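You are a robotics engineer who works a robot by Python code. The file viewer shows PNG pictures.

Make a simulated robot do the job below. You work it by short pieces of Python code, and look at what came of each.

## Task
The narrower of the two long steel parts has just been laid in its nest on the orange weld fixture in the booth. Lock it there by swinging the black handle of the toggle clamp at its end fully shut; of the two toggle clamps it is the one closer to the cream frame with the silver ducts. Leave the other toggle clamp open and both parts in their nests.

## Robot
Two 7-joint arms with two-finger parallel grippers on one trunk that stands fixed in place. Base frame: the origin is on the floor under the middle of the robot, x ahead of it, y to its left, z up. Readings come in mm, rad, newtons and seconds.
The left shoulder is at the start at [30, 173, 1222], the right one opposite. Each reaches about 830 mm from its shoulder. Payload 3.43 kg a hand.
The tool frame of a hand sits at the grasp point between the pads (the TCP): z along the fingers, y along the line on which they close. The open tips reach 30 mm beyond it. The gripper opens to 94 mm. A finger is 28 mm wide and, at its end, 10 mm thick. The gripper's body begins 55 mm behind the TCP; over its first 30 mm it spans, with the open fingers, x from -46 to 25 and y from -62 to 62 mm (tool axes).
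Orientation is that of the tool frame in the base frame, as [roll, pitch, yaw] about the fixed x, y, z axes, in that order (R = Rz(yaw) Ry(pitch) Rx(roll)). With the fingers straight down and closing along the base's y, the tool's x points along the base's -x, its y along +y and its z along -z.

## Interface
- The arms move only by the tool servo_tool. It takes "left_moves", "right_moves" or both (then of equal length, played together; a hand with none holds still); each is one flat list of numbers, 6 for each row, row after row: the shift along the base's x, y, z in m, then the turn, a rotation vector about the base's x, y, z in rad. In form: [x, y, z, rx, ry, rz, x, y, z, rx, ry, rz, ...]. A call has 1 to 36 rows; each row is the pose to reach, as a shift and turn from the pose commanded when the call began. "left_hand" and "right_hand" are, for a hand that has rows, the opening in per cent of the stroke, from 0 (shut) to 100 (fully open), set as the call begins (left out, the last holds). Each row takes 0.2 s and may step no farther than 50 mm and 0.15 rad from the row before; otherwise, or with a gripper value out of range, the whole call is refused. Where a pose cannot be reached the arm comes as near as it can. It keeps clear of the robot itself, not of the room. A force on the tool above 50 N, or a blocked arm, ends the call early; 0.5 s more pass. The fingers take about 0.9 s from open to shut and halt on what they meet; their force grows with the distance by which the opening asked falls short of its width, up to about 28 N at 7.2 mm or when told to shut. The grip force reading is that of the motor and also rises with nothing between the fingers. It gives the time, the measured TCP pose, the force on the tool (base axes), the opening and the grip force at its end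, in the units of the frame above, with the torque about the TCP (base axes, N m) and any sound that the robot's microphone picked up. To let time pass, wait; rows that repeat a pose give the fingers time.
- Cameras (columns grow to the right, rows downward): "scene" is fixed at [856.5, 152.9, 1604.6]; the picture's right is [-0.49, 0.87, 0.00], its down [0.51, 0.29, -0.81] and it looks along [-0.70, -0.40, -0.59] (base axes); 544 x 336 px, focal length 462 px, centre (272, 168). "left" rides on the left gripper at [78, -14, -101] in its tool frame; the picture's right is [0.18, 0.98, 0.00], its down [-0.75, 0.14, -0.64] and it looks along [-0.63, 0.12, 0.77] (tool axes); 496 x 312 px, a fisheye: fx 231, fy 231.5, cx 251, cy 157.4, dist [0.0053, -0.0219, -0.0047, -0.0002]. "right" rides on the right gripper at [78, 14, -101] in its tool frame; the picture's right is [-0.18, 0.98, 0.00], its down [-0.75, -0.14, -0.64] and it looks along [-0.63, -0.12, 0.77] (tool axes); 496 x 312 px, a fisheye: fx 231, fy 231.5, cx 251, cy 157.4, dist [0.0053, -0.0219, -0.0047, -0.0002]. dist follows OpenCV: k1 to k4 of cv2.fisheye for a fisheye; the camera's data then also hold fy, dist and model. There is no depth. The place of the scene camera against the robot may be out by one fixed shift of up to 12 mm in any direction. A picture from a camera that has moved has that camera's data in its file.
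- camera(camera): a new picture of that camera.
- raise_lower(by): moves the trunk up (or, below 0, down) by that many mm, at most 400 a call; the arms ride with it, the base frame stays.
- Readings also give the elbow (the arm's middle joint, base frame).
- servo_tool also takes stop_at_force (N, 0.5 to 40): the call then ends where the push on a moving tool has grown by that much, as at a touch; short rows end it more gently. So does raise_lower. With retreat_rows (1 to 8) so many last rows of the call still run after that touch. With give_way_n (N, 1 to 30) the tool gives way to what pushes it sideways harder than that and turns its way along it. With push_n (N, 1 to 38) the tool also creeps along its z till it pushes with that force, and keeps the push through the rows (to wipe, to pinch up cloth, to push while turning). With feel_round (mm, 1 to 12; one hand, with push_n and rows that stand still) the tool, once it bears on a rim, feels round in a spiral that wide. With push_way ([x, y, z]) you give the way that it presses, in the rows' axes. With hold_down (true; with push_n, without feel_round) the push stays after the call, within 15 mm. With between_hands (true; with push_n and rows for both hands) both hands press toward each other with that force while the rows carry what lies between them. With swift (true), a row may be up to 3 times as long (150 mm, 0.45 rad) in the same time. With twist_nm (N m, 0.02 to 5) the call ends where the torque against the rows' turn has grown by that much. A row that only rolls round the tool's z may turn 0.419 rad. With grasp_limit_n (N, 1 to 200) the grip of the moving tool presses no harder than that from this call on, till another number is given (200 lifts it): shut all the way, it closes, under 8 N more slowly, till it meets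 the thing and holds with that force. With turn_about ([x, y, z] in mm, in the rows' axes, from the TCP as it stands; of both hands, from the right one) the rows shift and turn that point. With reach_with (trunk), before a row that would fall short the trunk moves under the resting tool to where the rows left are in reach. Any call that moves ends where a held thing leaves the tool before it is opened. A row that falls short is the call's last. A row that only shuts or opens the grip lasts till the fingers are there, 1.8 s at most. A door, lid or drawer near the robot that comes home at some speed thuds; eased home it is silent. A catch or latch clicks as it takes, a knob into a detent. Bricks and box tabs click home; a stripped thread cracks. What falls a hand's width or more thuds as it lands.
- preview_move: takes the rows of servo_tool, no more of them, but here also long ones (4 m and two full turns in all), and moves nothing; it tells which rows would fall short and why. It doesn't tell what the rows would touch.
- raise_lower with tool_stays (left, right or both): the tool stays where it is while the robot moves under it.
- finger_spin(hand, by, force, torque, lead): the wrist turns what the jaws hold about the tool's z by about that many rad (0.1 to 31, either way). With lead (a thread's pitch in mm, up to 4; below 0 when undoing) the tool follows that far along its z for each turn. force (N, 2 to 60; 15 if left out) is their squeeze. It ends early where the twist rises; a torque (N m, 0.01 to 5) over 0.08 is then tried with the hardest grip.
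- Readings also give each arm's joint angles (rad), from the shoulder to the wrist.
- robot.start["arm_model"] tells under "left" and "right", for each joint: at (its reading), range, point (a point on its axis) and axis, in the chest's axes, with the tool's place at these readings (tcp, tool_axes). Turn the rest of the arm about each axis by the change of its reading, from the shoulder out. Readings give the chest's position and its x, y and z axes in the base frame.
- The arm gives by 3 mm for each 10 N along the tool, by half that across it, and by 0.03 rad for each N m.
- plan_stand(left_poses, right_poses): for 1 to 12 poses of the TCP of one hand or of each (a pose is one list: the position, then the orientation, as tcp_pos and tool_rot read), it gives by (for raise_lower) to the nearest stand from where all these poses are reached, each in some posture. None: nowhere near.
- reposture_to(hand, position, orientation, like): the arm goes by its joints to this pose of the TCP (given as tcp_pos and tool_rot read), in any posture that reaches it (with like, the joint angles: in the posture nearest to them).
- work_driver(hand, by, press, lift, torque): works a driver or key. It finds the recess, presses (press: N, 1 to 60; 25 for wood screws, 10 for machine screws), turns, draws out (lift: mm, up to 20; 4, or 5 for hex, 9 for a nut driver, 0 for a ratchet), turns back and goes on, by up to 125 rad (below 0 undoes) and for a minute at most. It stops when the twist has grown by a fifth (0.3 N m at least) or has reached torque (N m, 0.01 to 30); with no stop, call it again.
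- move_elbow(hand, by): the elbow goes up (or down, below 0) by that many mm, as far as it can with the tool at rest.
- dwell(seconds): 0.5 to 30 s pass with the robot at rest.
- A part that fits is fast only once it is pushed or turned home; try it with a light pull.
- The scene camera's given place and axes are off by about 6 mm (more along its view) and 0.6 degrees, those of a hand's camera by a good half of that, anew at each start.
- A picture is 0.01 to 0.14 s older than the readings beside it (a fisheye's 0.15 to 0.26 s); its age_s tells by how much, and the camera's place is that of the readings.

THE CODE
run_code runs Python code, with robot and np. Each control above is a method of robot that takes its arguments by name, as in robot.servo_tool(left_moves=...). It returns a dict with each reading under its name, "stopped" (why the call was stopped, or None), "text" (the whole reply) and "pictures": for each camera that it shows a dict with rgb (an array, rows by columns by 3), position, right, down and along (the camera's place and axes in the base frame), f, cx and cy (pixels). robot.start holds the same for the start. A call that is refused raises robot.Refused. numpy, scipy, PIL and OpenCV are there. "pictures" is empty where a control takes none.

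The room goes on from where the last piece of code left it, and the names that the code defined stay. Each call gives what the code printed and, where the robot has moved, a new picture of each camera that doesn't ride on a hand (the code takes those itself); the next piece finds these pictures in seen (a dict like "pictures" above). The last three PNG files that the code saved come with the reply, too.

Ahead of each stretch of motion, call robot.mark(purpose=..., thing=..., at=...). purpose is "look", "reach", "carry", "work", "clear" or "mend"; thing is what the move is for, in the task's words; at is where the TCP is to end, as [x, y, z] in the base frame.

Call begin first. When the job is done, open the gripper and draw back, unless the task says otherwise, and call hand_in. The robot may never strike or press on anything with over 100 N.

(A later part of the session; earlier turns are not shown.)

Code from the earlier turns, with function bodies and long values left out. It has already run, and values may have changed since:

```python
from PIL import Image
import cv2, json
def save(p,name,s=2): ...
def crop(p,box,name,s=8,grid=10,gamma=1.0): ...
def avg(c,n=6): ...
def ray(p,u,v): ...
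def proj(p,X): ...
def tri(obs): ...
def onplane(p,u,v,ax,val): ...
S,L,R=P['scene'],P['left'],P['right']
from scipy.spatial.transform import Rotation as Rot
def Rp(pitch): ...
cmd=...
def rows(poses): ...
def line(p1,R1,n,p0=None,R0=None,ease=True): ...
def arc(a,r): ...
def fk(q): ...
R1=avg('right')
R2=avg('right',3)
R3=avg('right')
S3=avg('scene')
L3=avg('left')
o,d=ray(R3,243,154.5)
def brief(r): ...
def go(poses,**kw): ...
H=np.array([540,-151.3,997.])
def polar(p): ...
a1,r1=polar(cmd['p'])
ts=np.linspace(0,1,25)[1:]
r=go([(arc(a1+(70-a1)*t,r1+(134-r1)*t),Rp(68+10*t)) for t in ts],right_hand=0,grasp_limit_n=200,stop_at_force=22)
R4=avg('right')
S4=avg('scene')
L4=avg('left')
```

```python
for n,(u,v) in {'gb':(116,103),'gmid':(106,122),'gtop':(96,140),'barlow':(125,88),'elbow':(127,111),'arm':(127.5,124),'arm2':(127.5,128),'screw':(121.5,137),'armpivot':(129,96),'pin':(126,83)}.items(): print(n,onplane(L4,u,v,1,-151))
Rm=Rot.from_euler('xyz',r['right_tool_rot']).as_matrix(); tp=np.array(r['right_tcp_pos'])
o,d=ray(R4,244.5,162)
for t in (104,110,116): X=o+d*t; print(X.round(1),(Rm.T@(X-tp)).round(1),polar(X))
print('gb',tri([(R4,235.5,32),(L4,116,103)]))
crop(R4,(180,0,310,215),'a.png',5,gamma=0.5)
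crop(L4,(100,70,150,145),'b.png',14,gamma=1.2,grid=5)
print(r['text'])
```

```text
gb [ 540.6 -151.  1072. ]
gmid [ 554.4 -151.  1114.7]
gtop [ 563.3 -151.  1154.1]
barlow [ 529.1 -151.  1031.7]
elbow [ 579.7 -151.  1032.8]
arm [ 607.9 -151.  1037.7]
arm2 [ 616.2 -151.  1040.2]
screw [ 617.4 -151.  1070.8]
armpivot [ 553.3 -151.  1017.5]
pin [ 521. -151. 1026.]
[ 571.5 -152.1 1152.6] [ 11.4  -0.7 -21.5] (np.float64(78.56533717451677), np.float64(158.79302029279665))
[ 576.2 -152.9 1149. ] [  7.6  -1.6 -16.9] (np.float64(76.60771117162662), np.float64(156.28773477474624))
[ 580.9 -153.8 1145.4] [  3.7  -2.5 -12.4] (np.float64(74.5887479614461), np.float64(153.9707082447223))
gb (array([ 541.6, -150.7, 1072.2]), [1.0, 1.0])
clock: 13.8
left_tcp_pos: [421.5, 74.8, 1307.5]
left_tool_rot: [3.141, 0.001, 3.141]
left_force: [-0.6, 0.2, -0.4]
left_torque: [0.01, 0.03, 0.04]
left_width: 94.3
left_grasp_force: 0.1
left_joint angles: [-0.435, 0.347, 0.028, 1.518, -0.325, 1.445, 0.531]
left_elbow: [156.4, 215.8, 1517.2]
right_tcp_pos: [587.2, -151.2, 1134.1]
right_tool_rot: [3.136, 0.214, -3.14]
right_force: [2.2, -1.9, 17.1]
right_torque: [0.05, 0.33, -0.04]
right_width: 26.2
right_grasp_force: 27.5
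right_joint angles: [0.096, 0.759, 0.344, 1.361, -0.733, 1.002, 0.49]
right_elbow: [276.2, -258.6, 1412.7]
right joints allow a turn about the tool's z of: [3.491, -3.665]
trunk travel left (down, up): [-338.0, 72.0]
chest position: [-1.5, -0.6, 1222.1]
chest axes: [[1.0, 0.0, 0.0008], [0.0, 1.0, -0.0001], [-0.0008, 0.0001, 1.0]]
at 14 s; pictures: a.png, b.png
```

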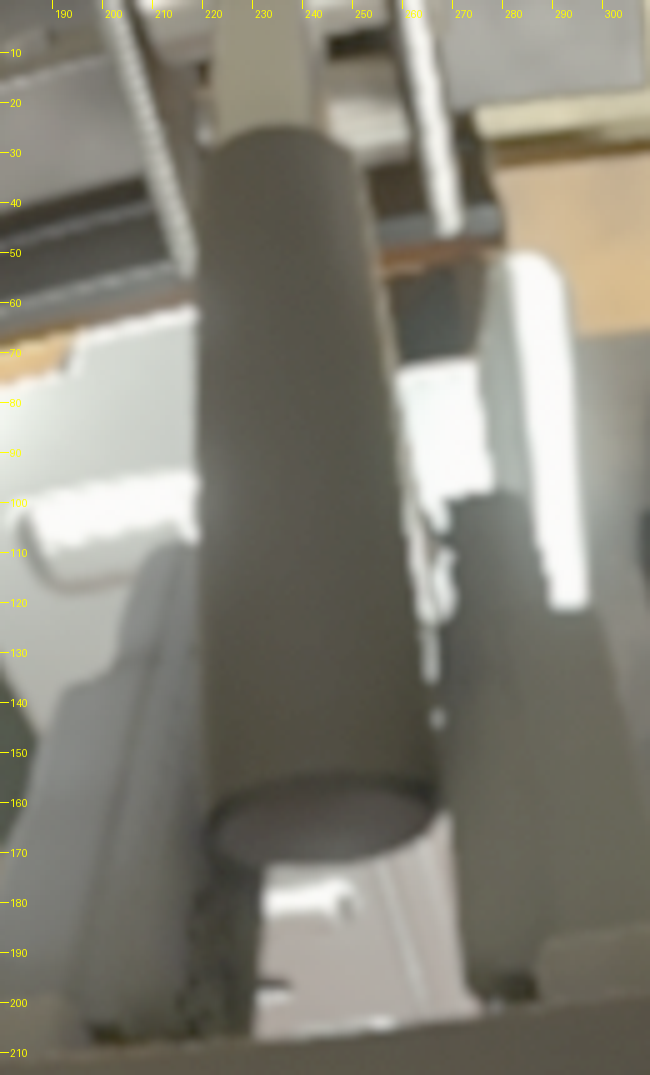

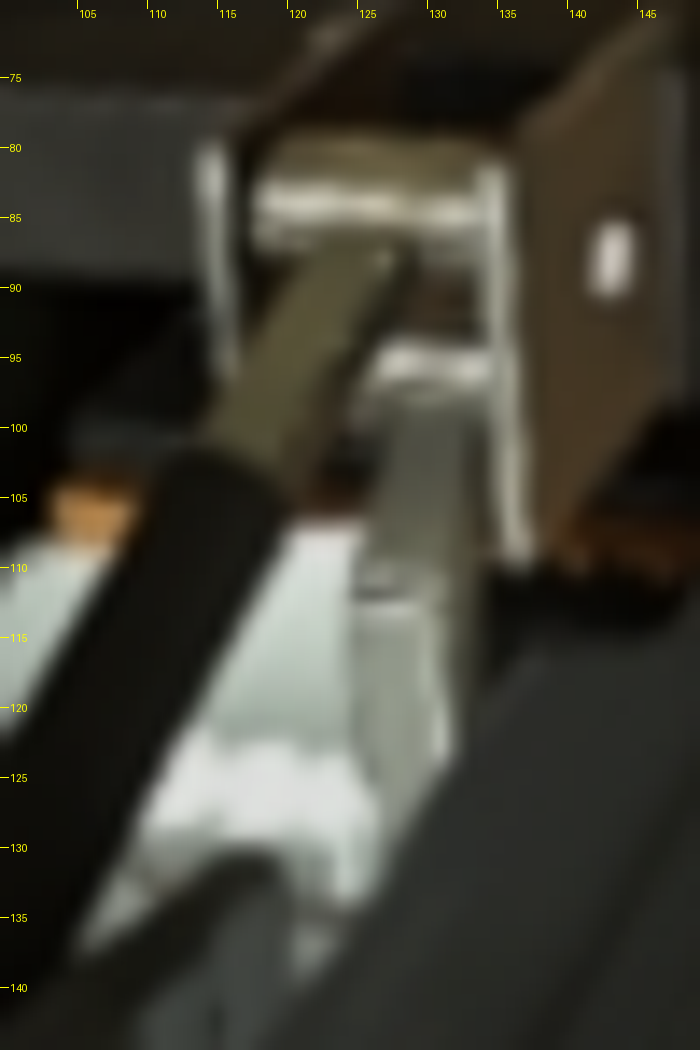

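```python
print('bump left end',tri([(R4,187,103),(R1,214.5,133),(L,109,126),(R,303,145)]))
print('hole',tri([(R1,226.5,149),(L,113,147),(R,307,164)]))
print('flange corner',tri([(R4,275,72),(R1,279,132.5),(L,134,119)]))
print('raised edge',tri([(R4,286,50),(R1,288.5,105),(R3,290,93.5)]))
print('pin1 -y end',onplane(L4,119.5,83,1,-171),'low pin -y end',onplane(L4,124.5,97,1,-171))
print('pin1 -y',tri([(L4,119.5,83),(R3,232.5,87),(R1,244.5,117)]))
crop(L4,(0,0,250,250),'a.png',4,gamma=0.9)
crop(R4,(140,0,340,160),'b.png',6,gamma=1.0)
```

```text
bump left end (array([ 688.3, -262.3,  939.9]), [3.9, 1.8, 3.7, 2.4])
hole (array([ 750.8, -254.9,  953.5]), [3.5, 2.8, 0.8])
flange corner (array([ 609.4, -133.1, 1009.5]), [9.2, 11.0, 12.6])
raised edge (array([ 630.7, -103.5,  936.1]), [0.6, 1.4, 1.6])
pin1 -y end [ 525.7 -171.  1017.8] low pin -y end [ 565.1 -171.  1001.8]
pin1 -y (array([ 528.6, -173.3, 1009.3]), [2.4, 0.7, 2.3])
at 14 s; pictures: a.png, b.png
```

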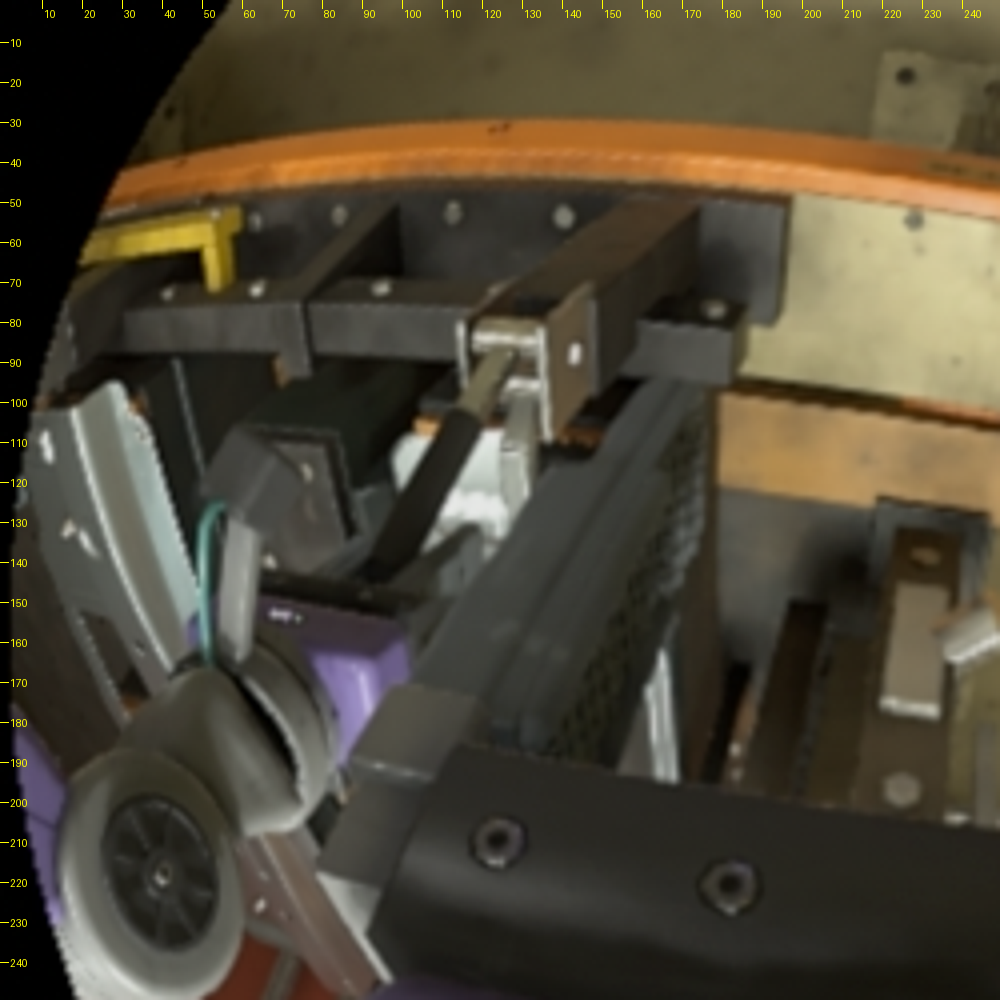

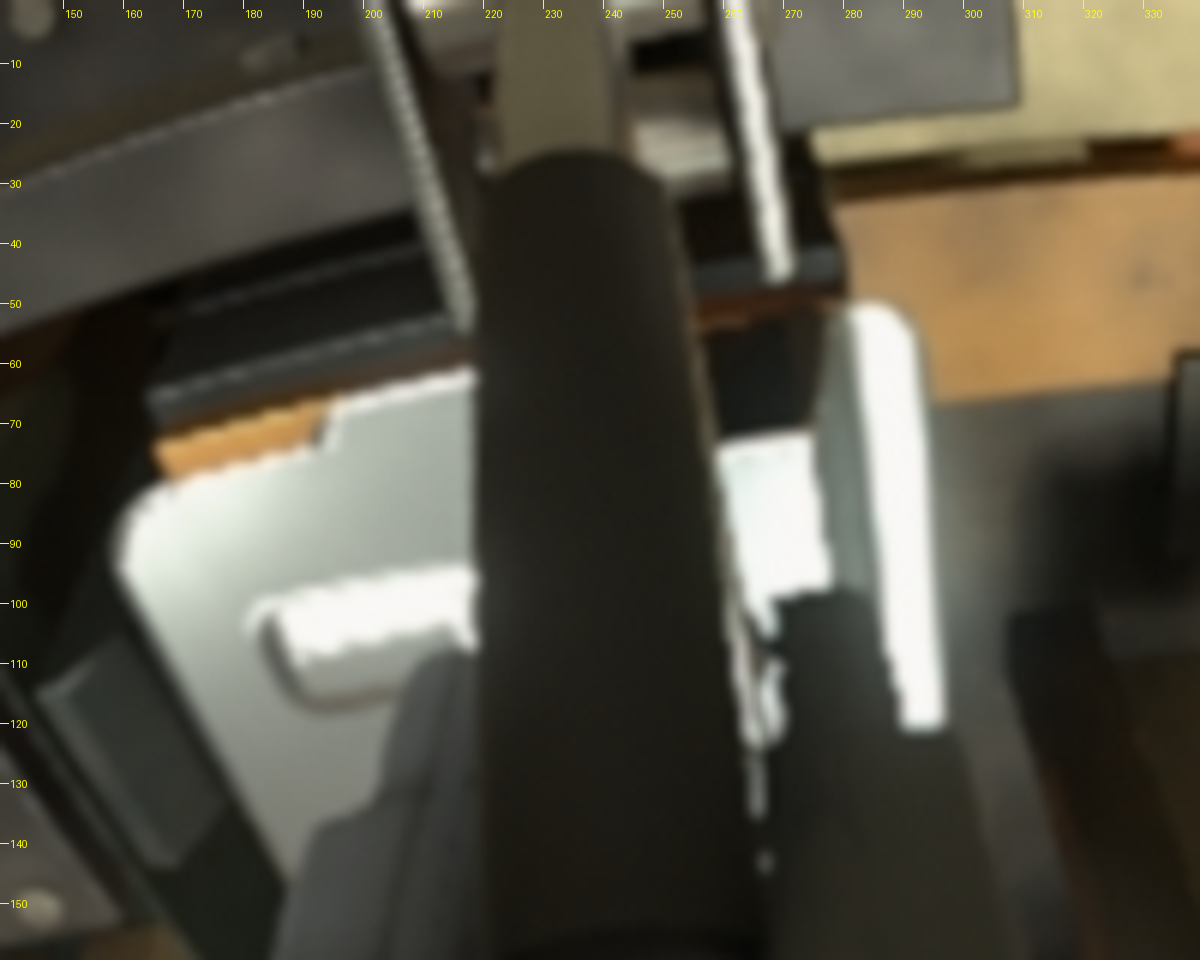

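```python
H=np.array([528.5,-151.3,1011.]); RT=148
cmd['p']=np.array([586.2,-151.3,1129.])
def hold(phi,pitch,tx,tz):
    Rm=Rp(pitch); return (arc(phi,RT)-Rm@np.array([tx,0,tz]),Rm)
print(hold(73,78,12,-22)[0],hold(73,58,-4,-38)[0])
ps=[]
p0=cmd['p'].copy(); e0=p0-hold(73,78,12,-22)[0]
for t in np.linspace(0,1,7)[1:]:
    s=t*t*(3-2*t); s2=s**1.5
    p,Rm=hold(73,78-20*s,12-16*s2,-22-16*s2); ps.append((p+e0*(1-s),Rm))
r=go(ps,right_hand=0,grasp_limit_n=6)
R5=avg('right'); S5=avg('scene'); L5=avg('left')
crop(R5,(170,20,320,235),'a.png',5,gamma=0.5); crop(S5,(100,170,250,336),'b.png',6,gamma=0.7); crop(L5,(50,50,180,180),'c.png',8,gamma=0.8)
```

```text
[ 588.08284071 -151.3        1133.50879696] [ 588.51575196 -151.3        1118.18759917]
clock: 15.5
right_tcp_pos: [588.2, -151.7, 1116.1]
right_tool_rot: [3.14, 0.558, -3.141]
right_force: [1.9, -0.8, 5.1]
right_torque: [0.04, 0.1, 0.0]
right_width: 26.9
right_grasp_force: 6.6
right_joint angles: [-0.014, 0.623, 0.113, 1.737, -1.11, 0.456, 0.93]
stopped: None
at 15 s; pictures: scene, a.png, b.png, c.png
```

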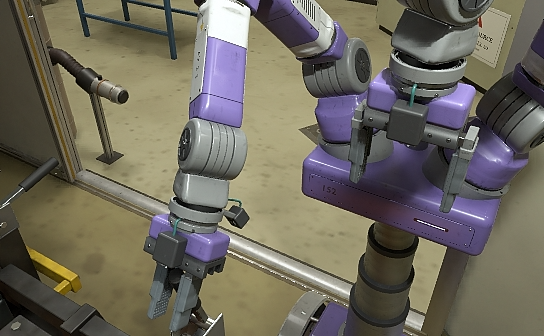

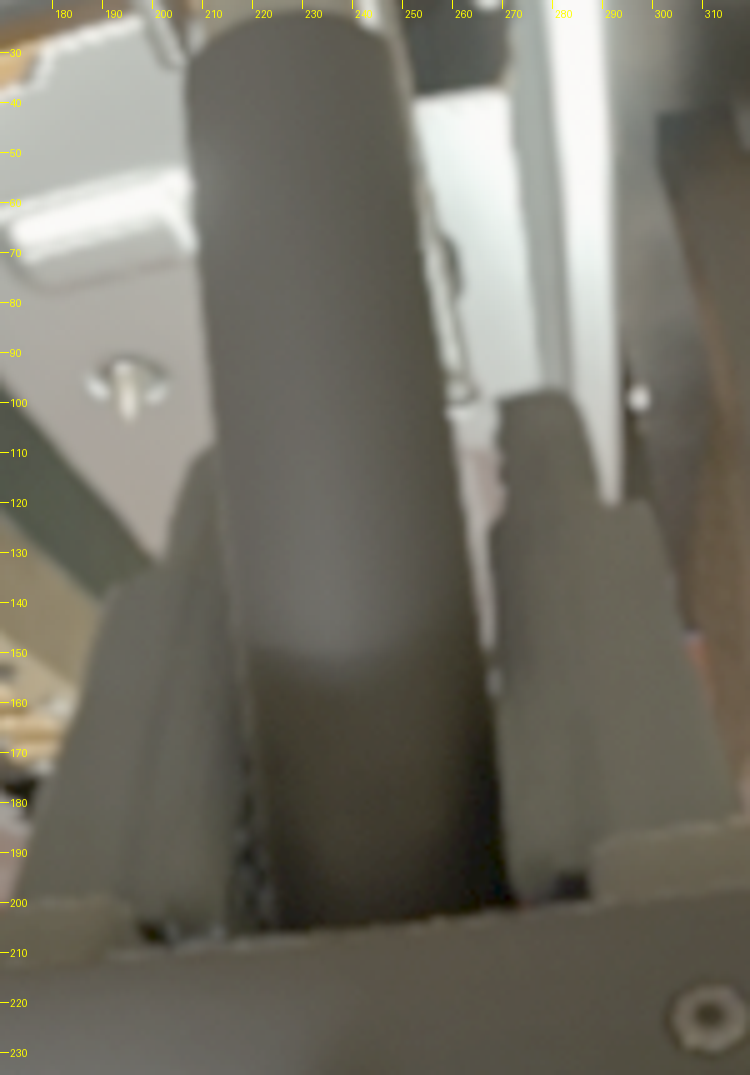

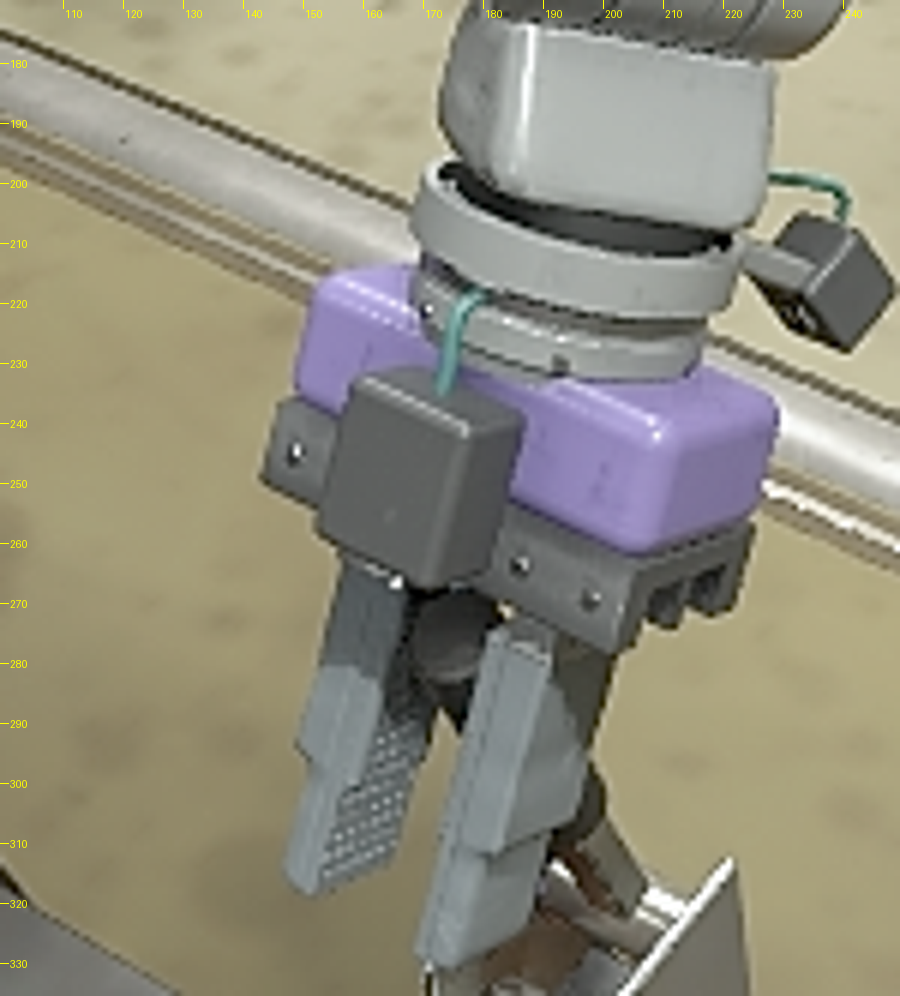

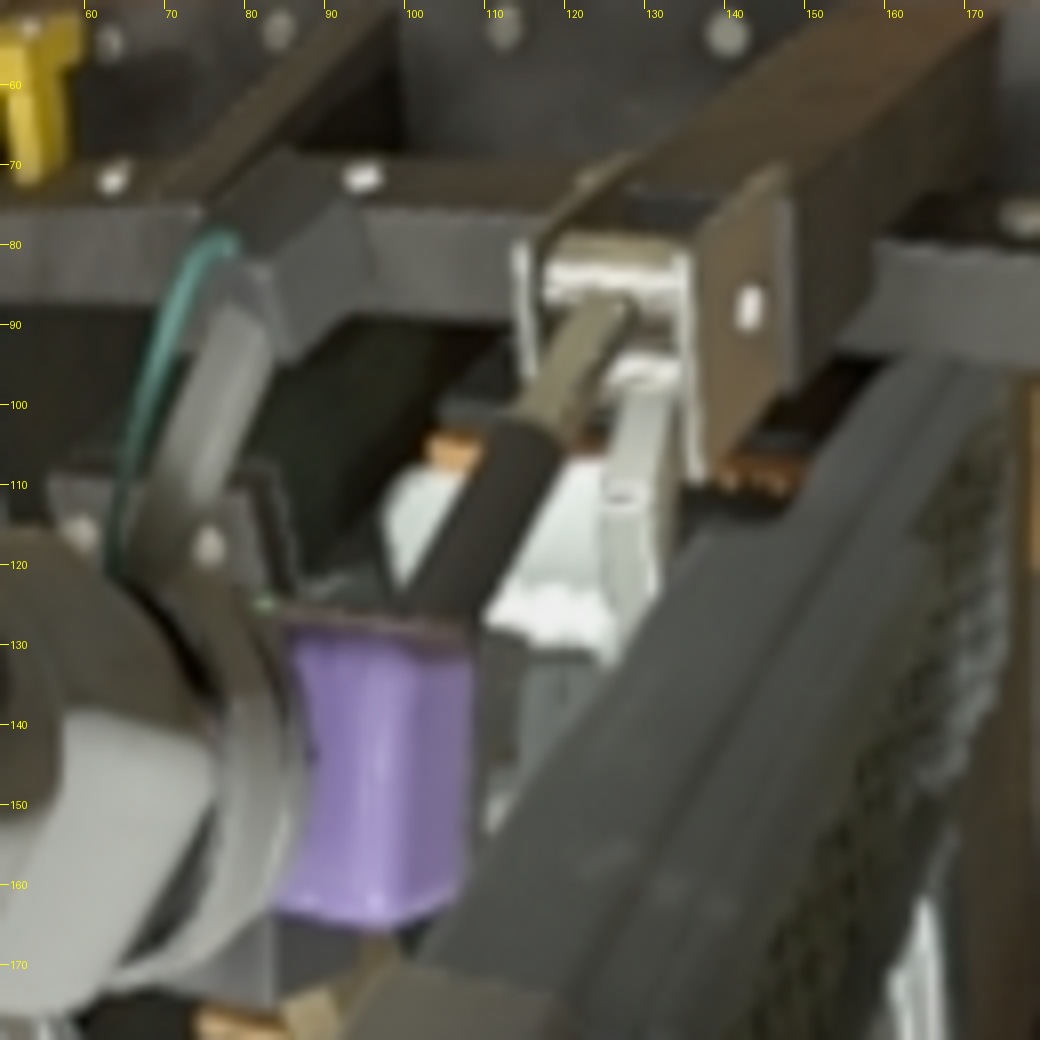

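```python
cmd['p']=np.array([587.7,-151.3,1114.8])
RC=136
c_t=Rp(58).T@(arc(73,RC)-np.array([588.2,-151.3,1116.1])); print(c_t)
def hold2(phi,pitch):
    Rm=Rp(pitch); return (arc(phi,RC)-Rm@c_t,Rm)
def state(r):
    Rm=Rot.from_euler('xyz',r['right_tool_rot']).as_matrix(); tp=np.array(r['right_tcp_pos']); c=tp+Rm@c_t
    F=np.array(r['right_force']); M=np.array(r['right_torque'])+np.cross((tp-H)/1000,F)
    print('grip point angle, radius',np.round(polar(c),1),'moment about hinge',M.round(2))
robot.mark(purpose='work',thing='black handle of the toggle clamp closer to the cream frame',at=[float(v) for v in hold2(34,70)[0]])
ps=[hold2(73-39*t,58+12*t) for t in np.linspace(0,1,20)[1:]]
print(robot.preview_move(right_moves=rows(ps))['text'])
r=go(ps,right_hand=0,grasp_limit_n=200,stop_at_force=25); state(r)
R6=avg('right'); S6=avg('scene'); L6=avg('left')
save(R6,'a.png',2); crop(S6,(80,170,250,336),'b.png',6,gamma=0.7); crop(L6,(50,50,180,180),'c.png',8,gamma=0.8)
```

```text
[  3.6824831    0.         -31.73035311]
every row is in reach
clock: 17.1
right_tcp_pos: [600.6, -150.9, 1109.0]
right_tool_rot: [-3.138, 0.512, -3.141]
right_force: [-5.4, -1.0, 0.6]
right_torque: [0.03, -0.1, 0.02]
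right_width: 26.0
right_grasp_force: 27.1
right_joint angles: [0.023, 0.684, 0.166, 1.634, -1.023, 0.536, 0.817]
stopped in row 6 (right hand): the force on the tool changed by as much as was asked; the commanded pose now lies on the row's line, as far along as the tool got
stopped: stopped in row 6 (right hand): the force on the tool changed by as much as was asked; the commanded pose now lies on the row's line, as far along as the tool got
grip point angle, radius [ 66.7 134.9] moment about hinge [ 0.13 -0.67 -0.05]
at 17 s; pictures: scene, a.png, b.png, c.png
```

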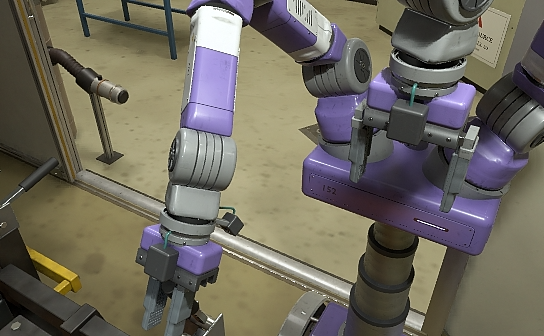

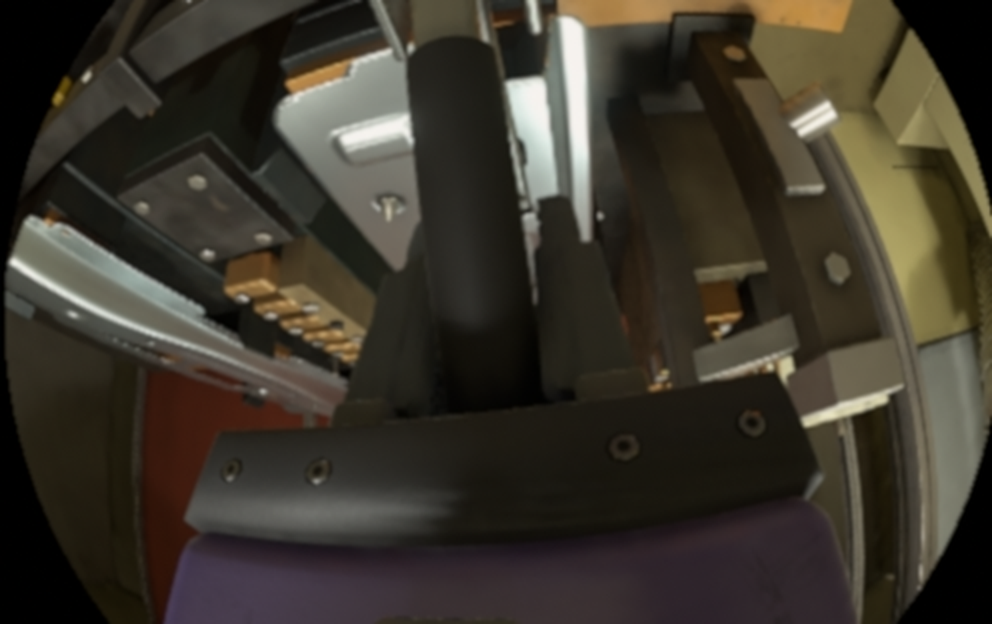

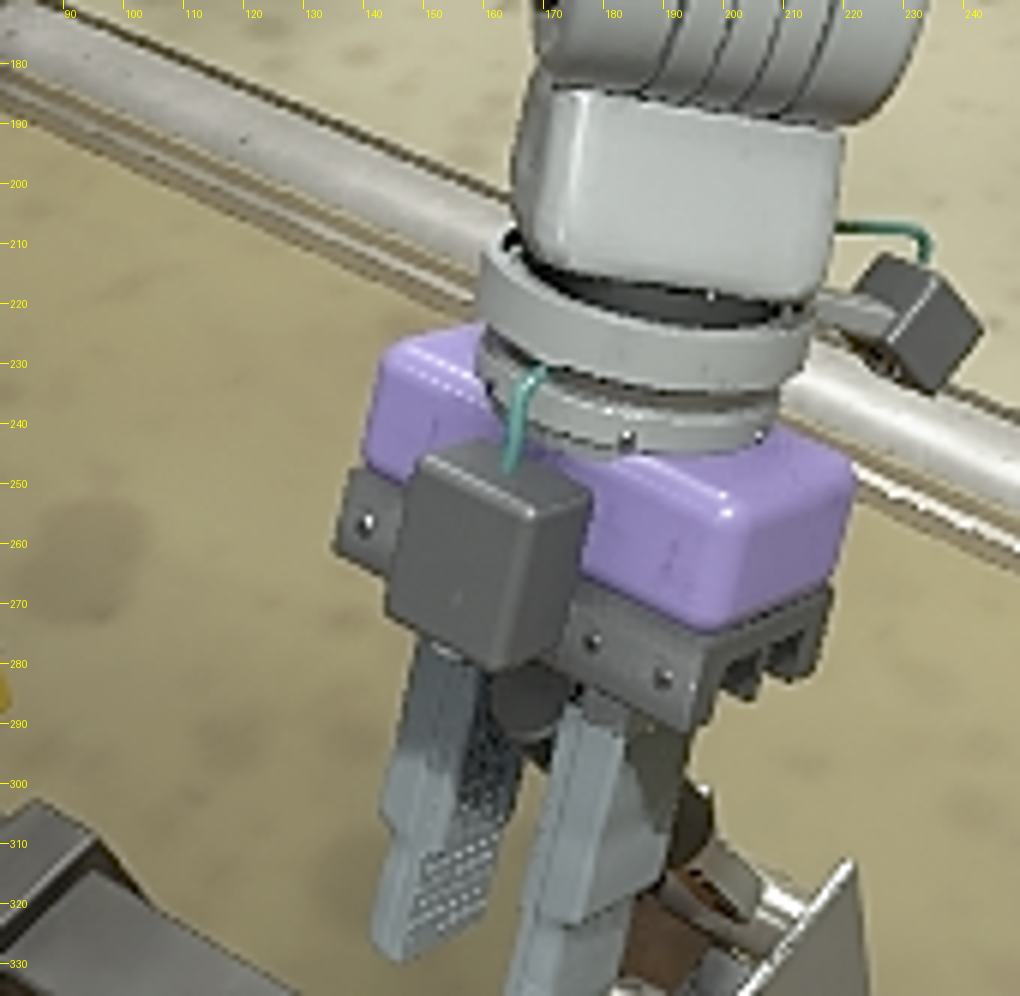

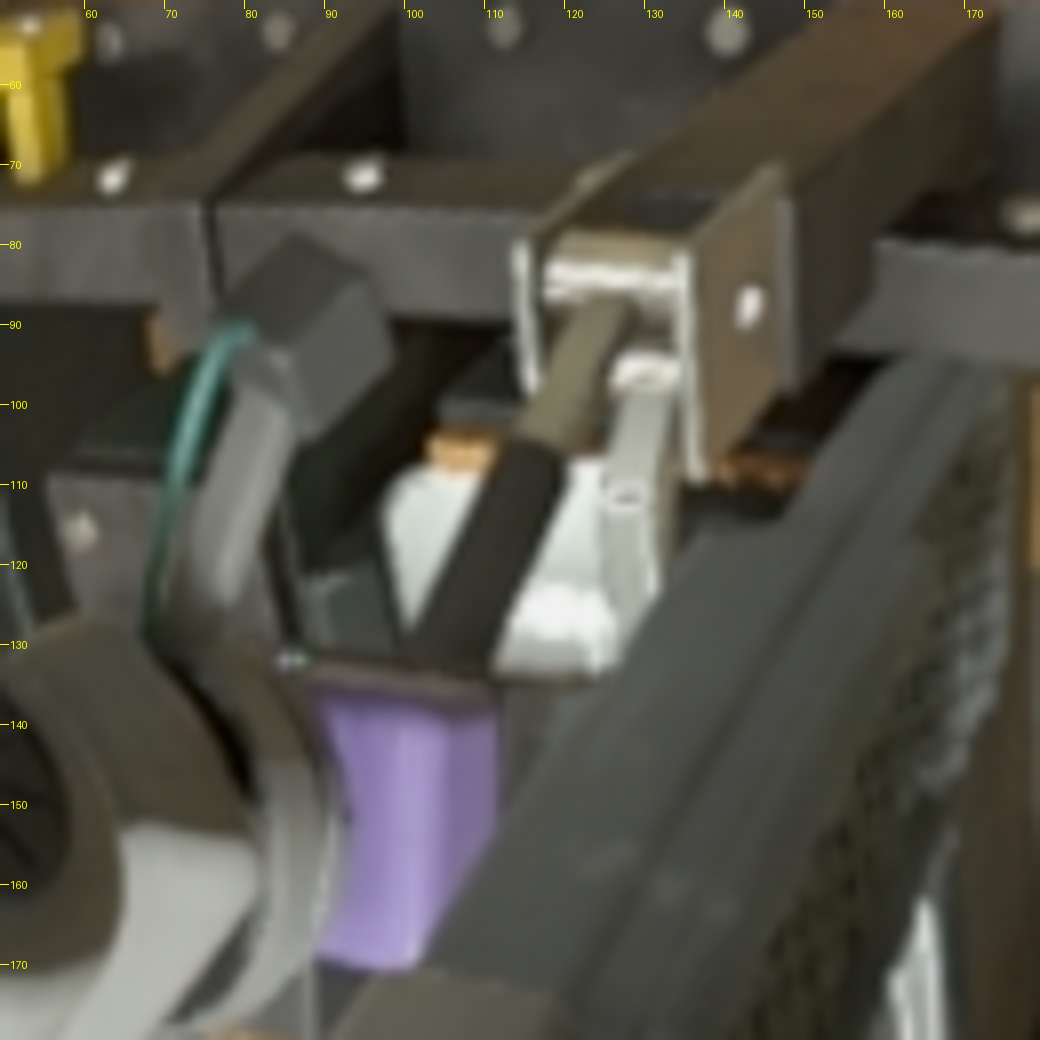

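```python
p6,Rm6=cmd['p'].copy(),cmd['R'].copy()
def about(dphi,frac=1.0):
    Q=Rot.from_rotvec([0,np.radians(dphi),0]).as_matrix(); Qf=Rot.from_rotvec([0,np.radians(dphi*frac),0]).as_matrix()
    c=H+Q@(p6+Rm6@c_t-H); Rm=Qf@Rm6
    return (c-Rm@c_t,Rm)
robot.mark(purpose='work',thing='black handle of the toggle clamp closer to the cream frame',at=[float(v) for v in about(3.2,0.5)[0]])
r=go([about(a,0.5) for a in (1.2,2.3,3.2,3.2,3.2)]); state(r)
R7=avg('right'); S7=avg('scene'); L7=avg('left')
def side(ps,box,name,s,**k):
    ims=[crop(p,box,'/tmp/t.jpg',s,**k) for p in ps]; W=sum(i.width for i in ims); o=Image.new('RGB',(W,ims[0].height)); x=0
    for i in ims: o.paste(i,(x,0)); x+=i.width
    o.save(name)
side([L5,L6,L7],(100,72,145,135),'a.png',11,grid=5)
side([S5,S6,S7],(175,285,225,336),'b.png',10,grid=5,gamma=0.7)
side([R6,R7],(170,0,310,215),'c.png',4,gamma=0.6)
```

```text
clock: 18.1
right_tcp_pos: [599.6, -151.2, 1108.5]
right_tool_rot: [3.141, 0.48, -3.141]
right_force: [-21.1, -0.3, 6.6]
right_mean force: [-20.39, -1.09, 7.08]
right_torque: [-0.03, -0.18, 0.05]
right_width: 26.0
right_grasp_force: 26.7
right_joint angles: [0.047, 0.707, 0.201, 1.592, -0.972, 0.585, 0.752]
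stopped: None
grip point angle, radius [ 66.8 134.9] moment about hinge [-0.   -2.71  0.03]
at 18 s; pictures: scene, a.png, b.png, c.png
```

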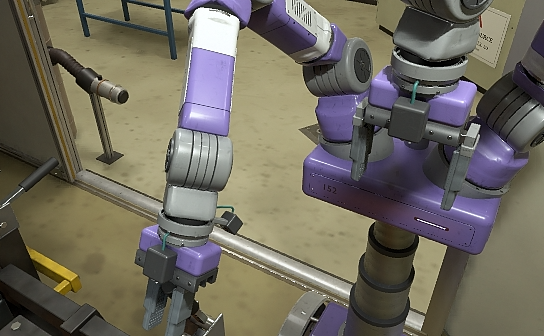

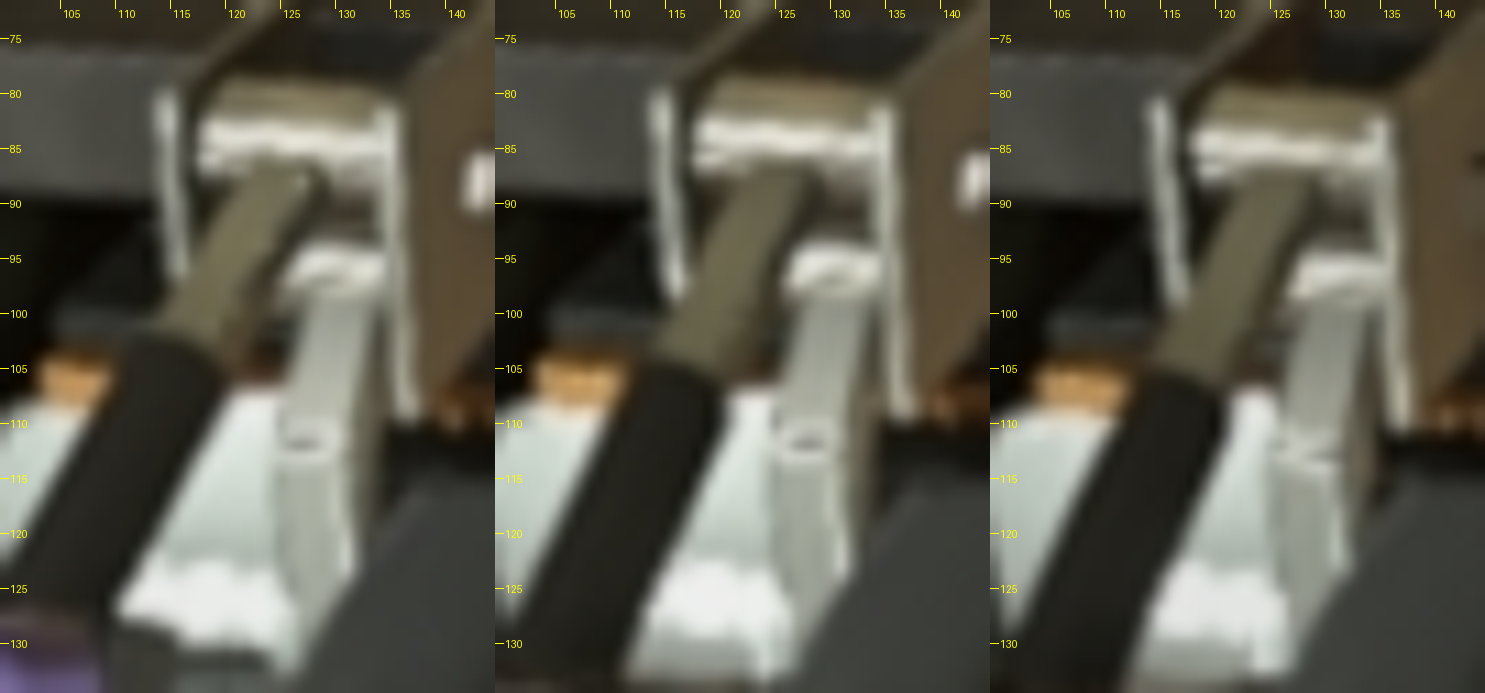

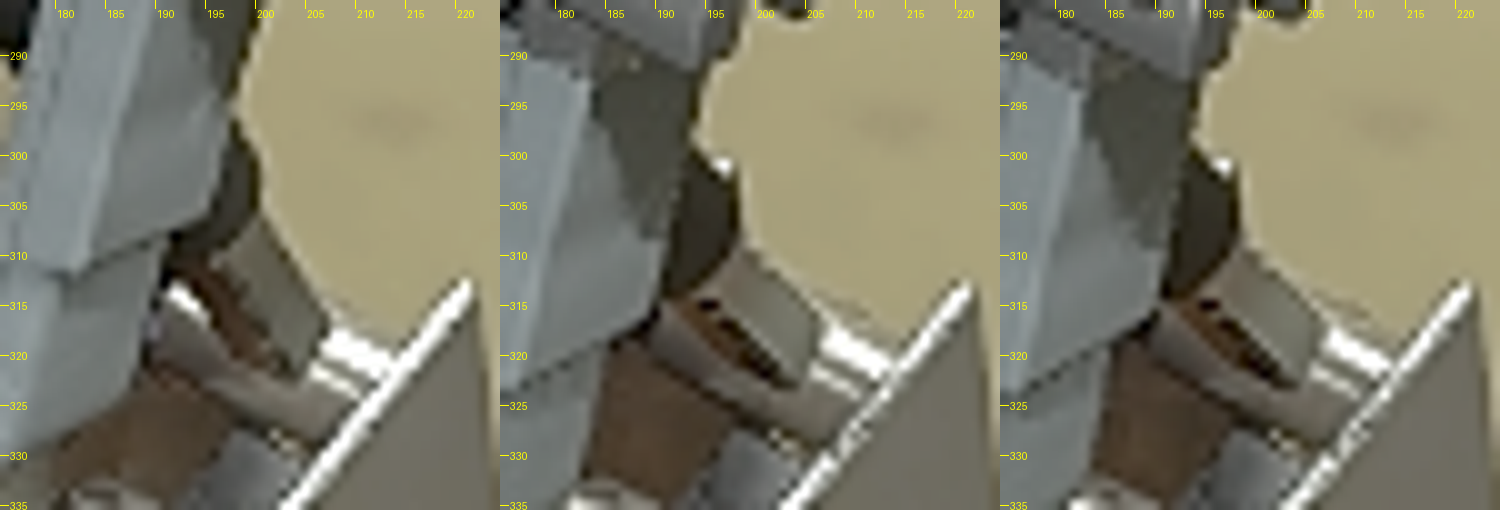

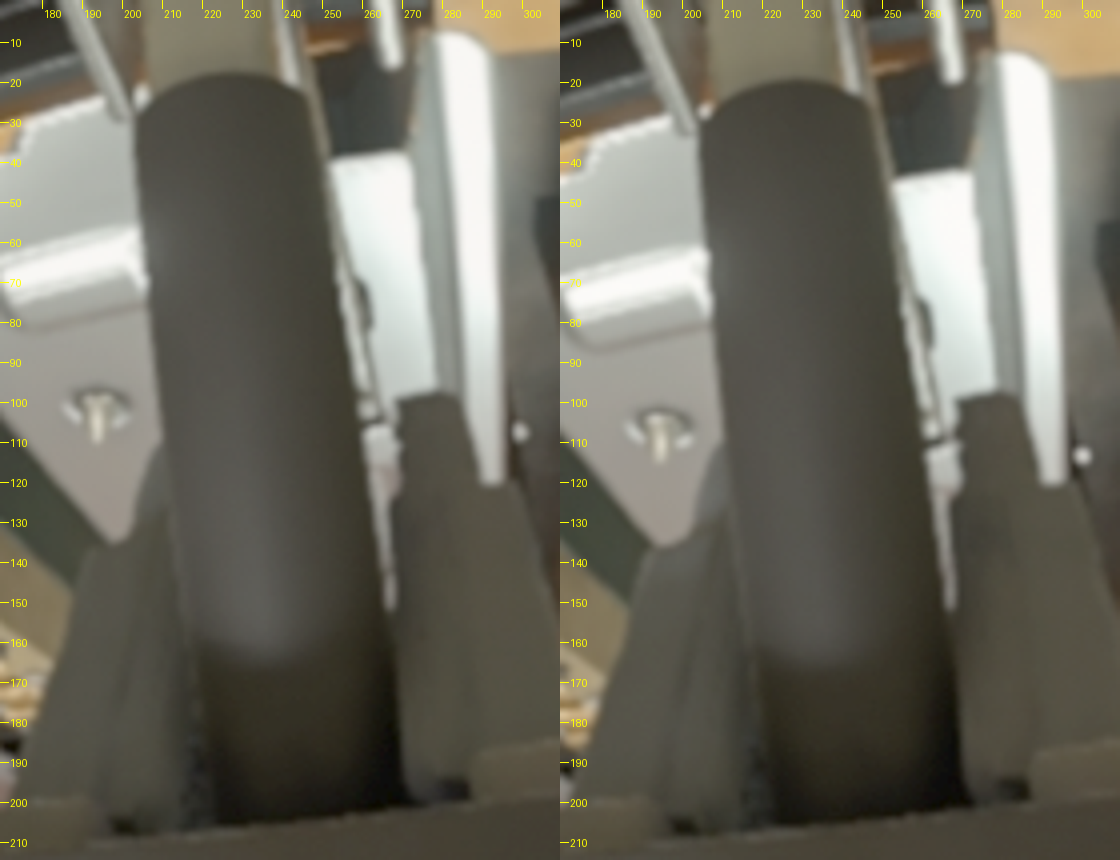

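```python
r=go([about(a,1.6/a) for a in (4.5,5.7,6.6,6.6,6.6)]); state(r)
R8=avg('right'); S8=avg('scene'); L8=avg('left')
side([L6,L7,L8],(100,72,145,135),'a.png',11,grid=5)
side([S6,S7,S8],(175,285,225,336),'b.png',10,grid=5,gamma=0.7)
side([R7,R8],(170,0,310,215),'c.png',4,gamma=0.6)
```

```text
clock: 19.2
right_tcp_pos: [607.6, -151.4, 1106.2]
right_tool_rot: [3.139, 0.484, -3.14]
right_force: [-21.6, -3.9, 9.0]
right_mean force: [-21.28, -3.6, 8.95]
right_torque: [0.05, -0.32, 0.01]
right_width: 26.1
right_grasp_force: 26.9
right_joint angles: [0.049, 0.728, 0.202, 1.56, -0.969, 0.588, 0.738]
stopped: None
grip point angle, radius [ 63.3 136.1] moment about hinge [ 0.42 -3.09 -0.3 ]
at 19 s; pictures: scene, a.png, b.png, c.png
```

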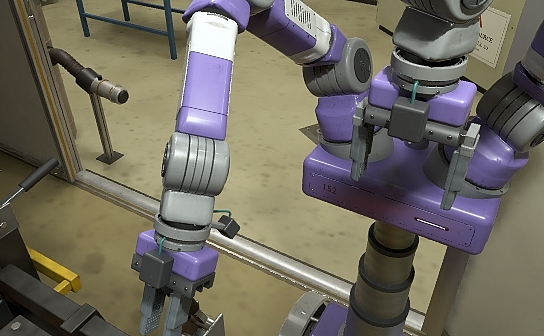

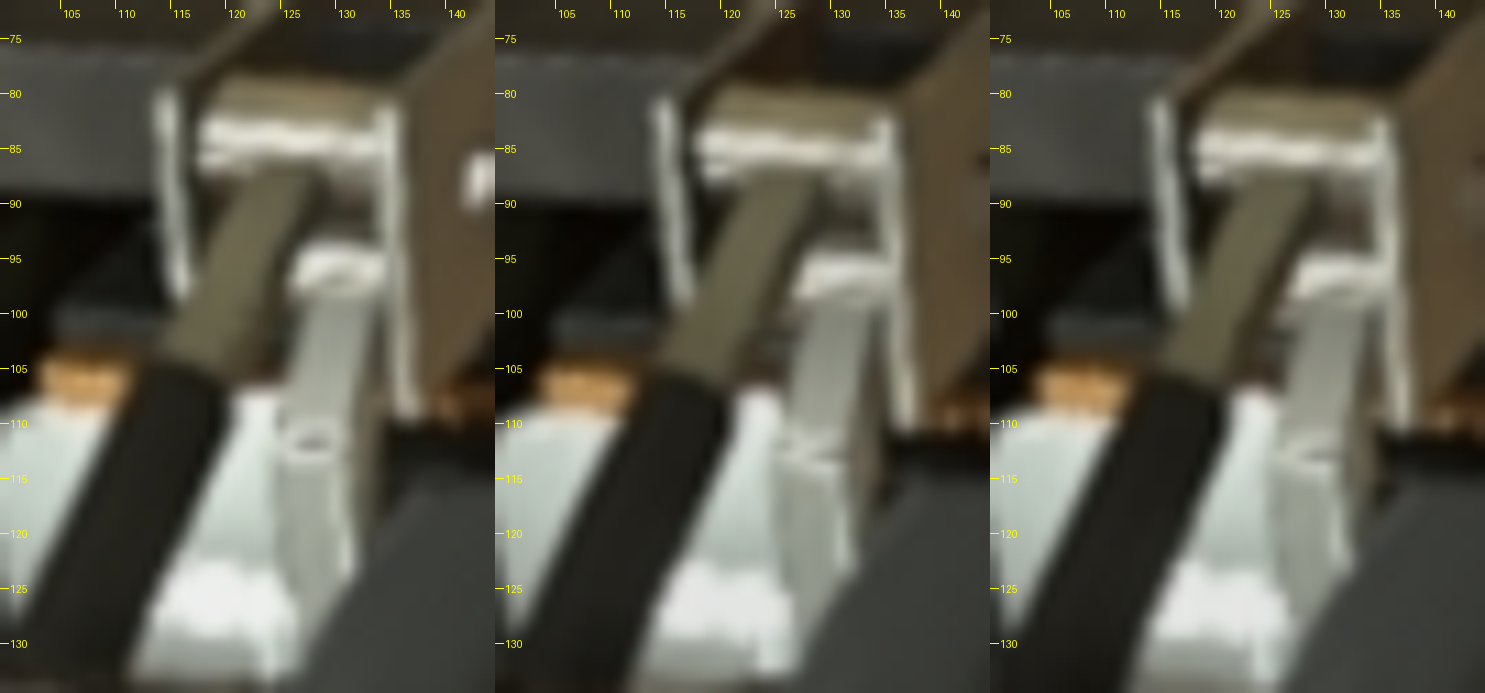

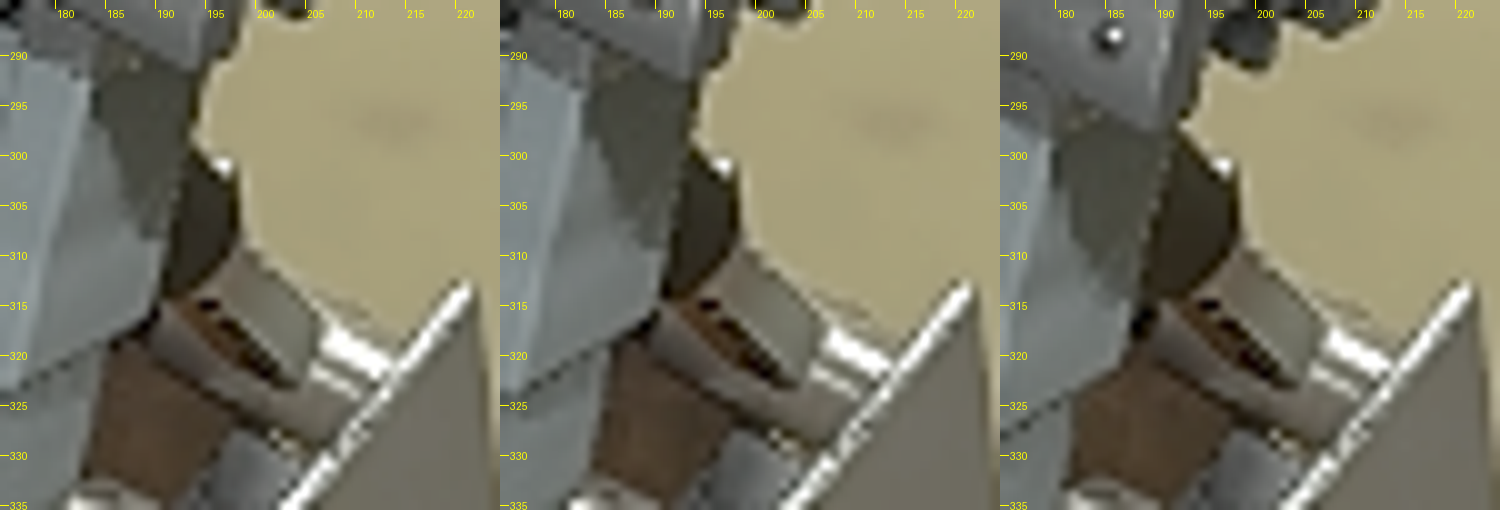

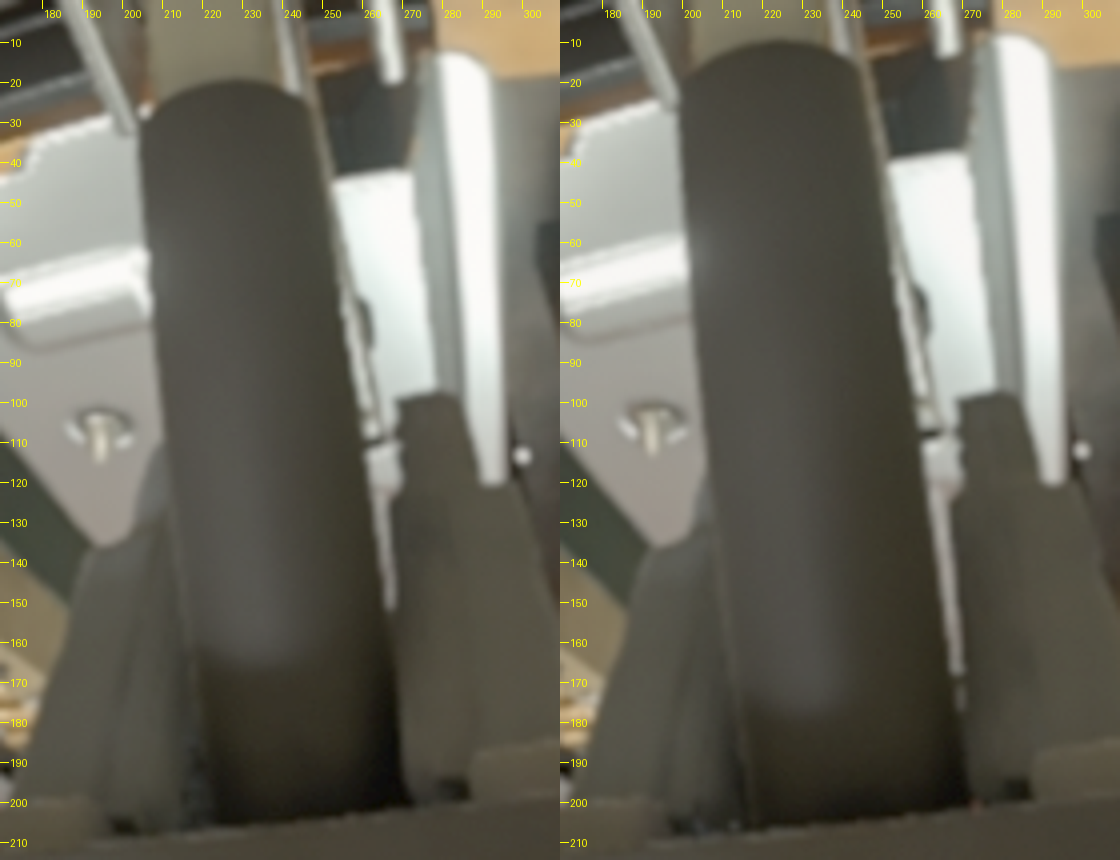

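```python
S8b=avg('scene',20)
def g(p): return cv2.cvtColor(p['rgb'],cv2.COLOR_RGB2GRAY).astype(float)
def shift(a,b,box):
    x0,y0,x1,y1=box; A=cv2.GaussianBlur(g(a),(0,0),0.7);B=cv2.GaussianBlur(g(b),(0,0),0.7); M=(A+B)/2
    gy,gx=np.gradient(M); sl=np.s_[y0:y1,x0:x1]
    J=np.column_stack([gx[sl].ravel(),gy[sl].ravel(),M[sl].ravel(),np.ones(M[sl].size)])
    return (-np.linalg.lstsq(J,(B-A)[sl].ravel(),rcond=None)[0][:2]).round(3)
for a,b in [(S6,S7),(S7,S8b),(S6,S8b)]: print(shift(a,b,(194,304,204,322)),shift(a,b,(210,310,225,330)))
for p,uv in [(R5,(260,101)),(R6,(261,105)),(R8,(262,110))]:
    o,d=ray(p,*uv); print([onplane(p,*uv,2,z) for z in (1050,1040,1030,1020,1010)])
print('flange',tri([(R4,275,72),(R8,271.5,37.5),(R5,270.5,37)]))
print('low pin',tri([(L4,124.5,97),(R4,219,26)]))
crop(S8b,(120,230,230,336),'a.png',9,gamma=0.55)
crop(R8,(225,30,300,140),'b.png',9,gamma=1.2)
```

```text
[0.011 0.007] [-0.038  0.033]
[-0.012 -0.021] [-0.006  0.006]
[-0.001 -0.015] [-0.044  0.039]
[array([ 644.2, -144.6, 1050. ]), array([ 660.2, -145.4, 1040. ]), array([ 676.2, -146.2, 1030. ]), array([ 692.2, -147. , 1020. ]), array([ 708.2, -147.7, 1010. ])]
[array([ 648.1, -145.7, 1050. ]), array([ 663.1, -146.6, 1040. ]), array([ 678.1, -147.4, 1030. ]), array([ 693.1, -148.2, 1020. ]), array([ 708.1, -149. , 1010. ])]
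[array([ 654. , -144.7, 1050. ]), array([ 668.7, -145.4, 1040. ]), array([ 683.5, -146.1, 1030. ]), array([ 698.3, -146.7, 1020. ]), array([ 713.1, -147.4, 1010. ])]
flange (array([ 635.3, -124.6,  979.5]), [0.1, 0.4, 0.4])
low pin (array([ 559.4, -168.5, 1007.7]), [2.6, 2.6])
at 19 s; pictures: a.png, b.png
```

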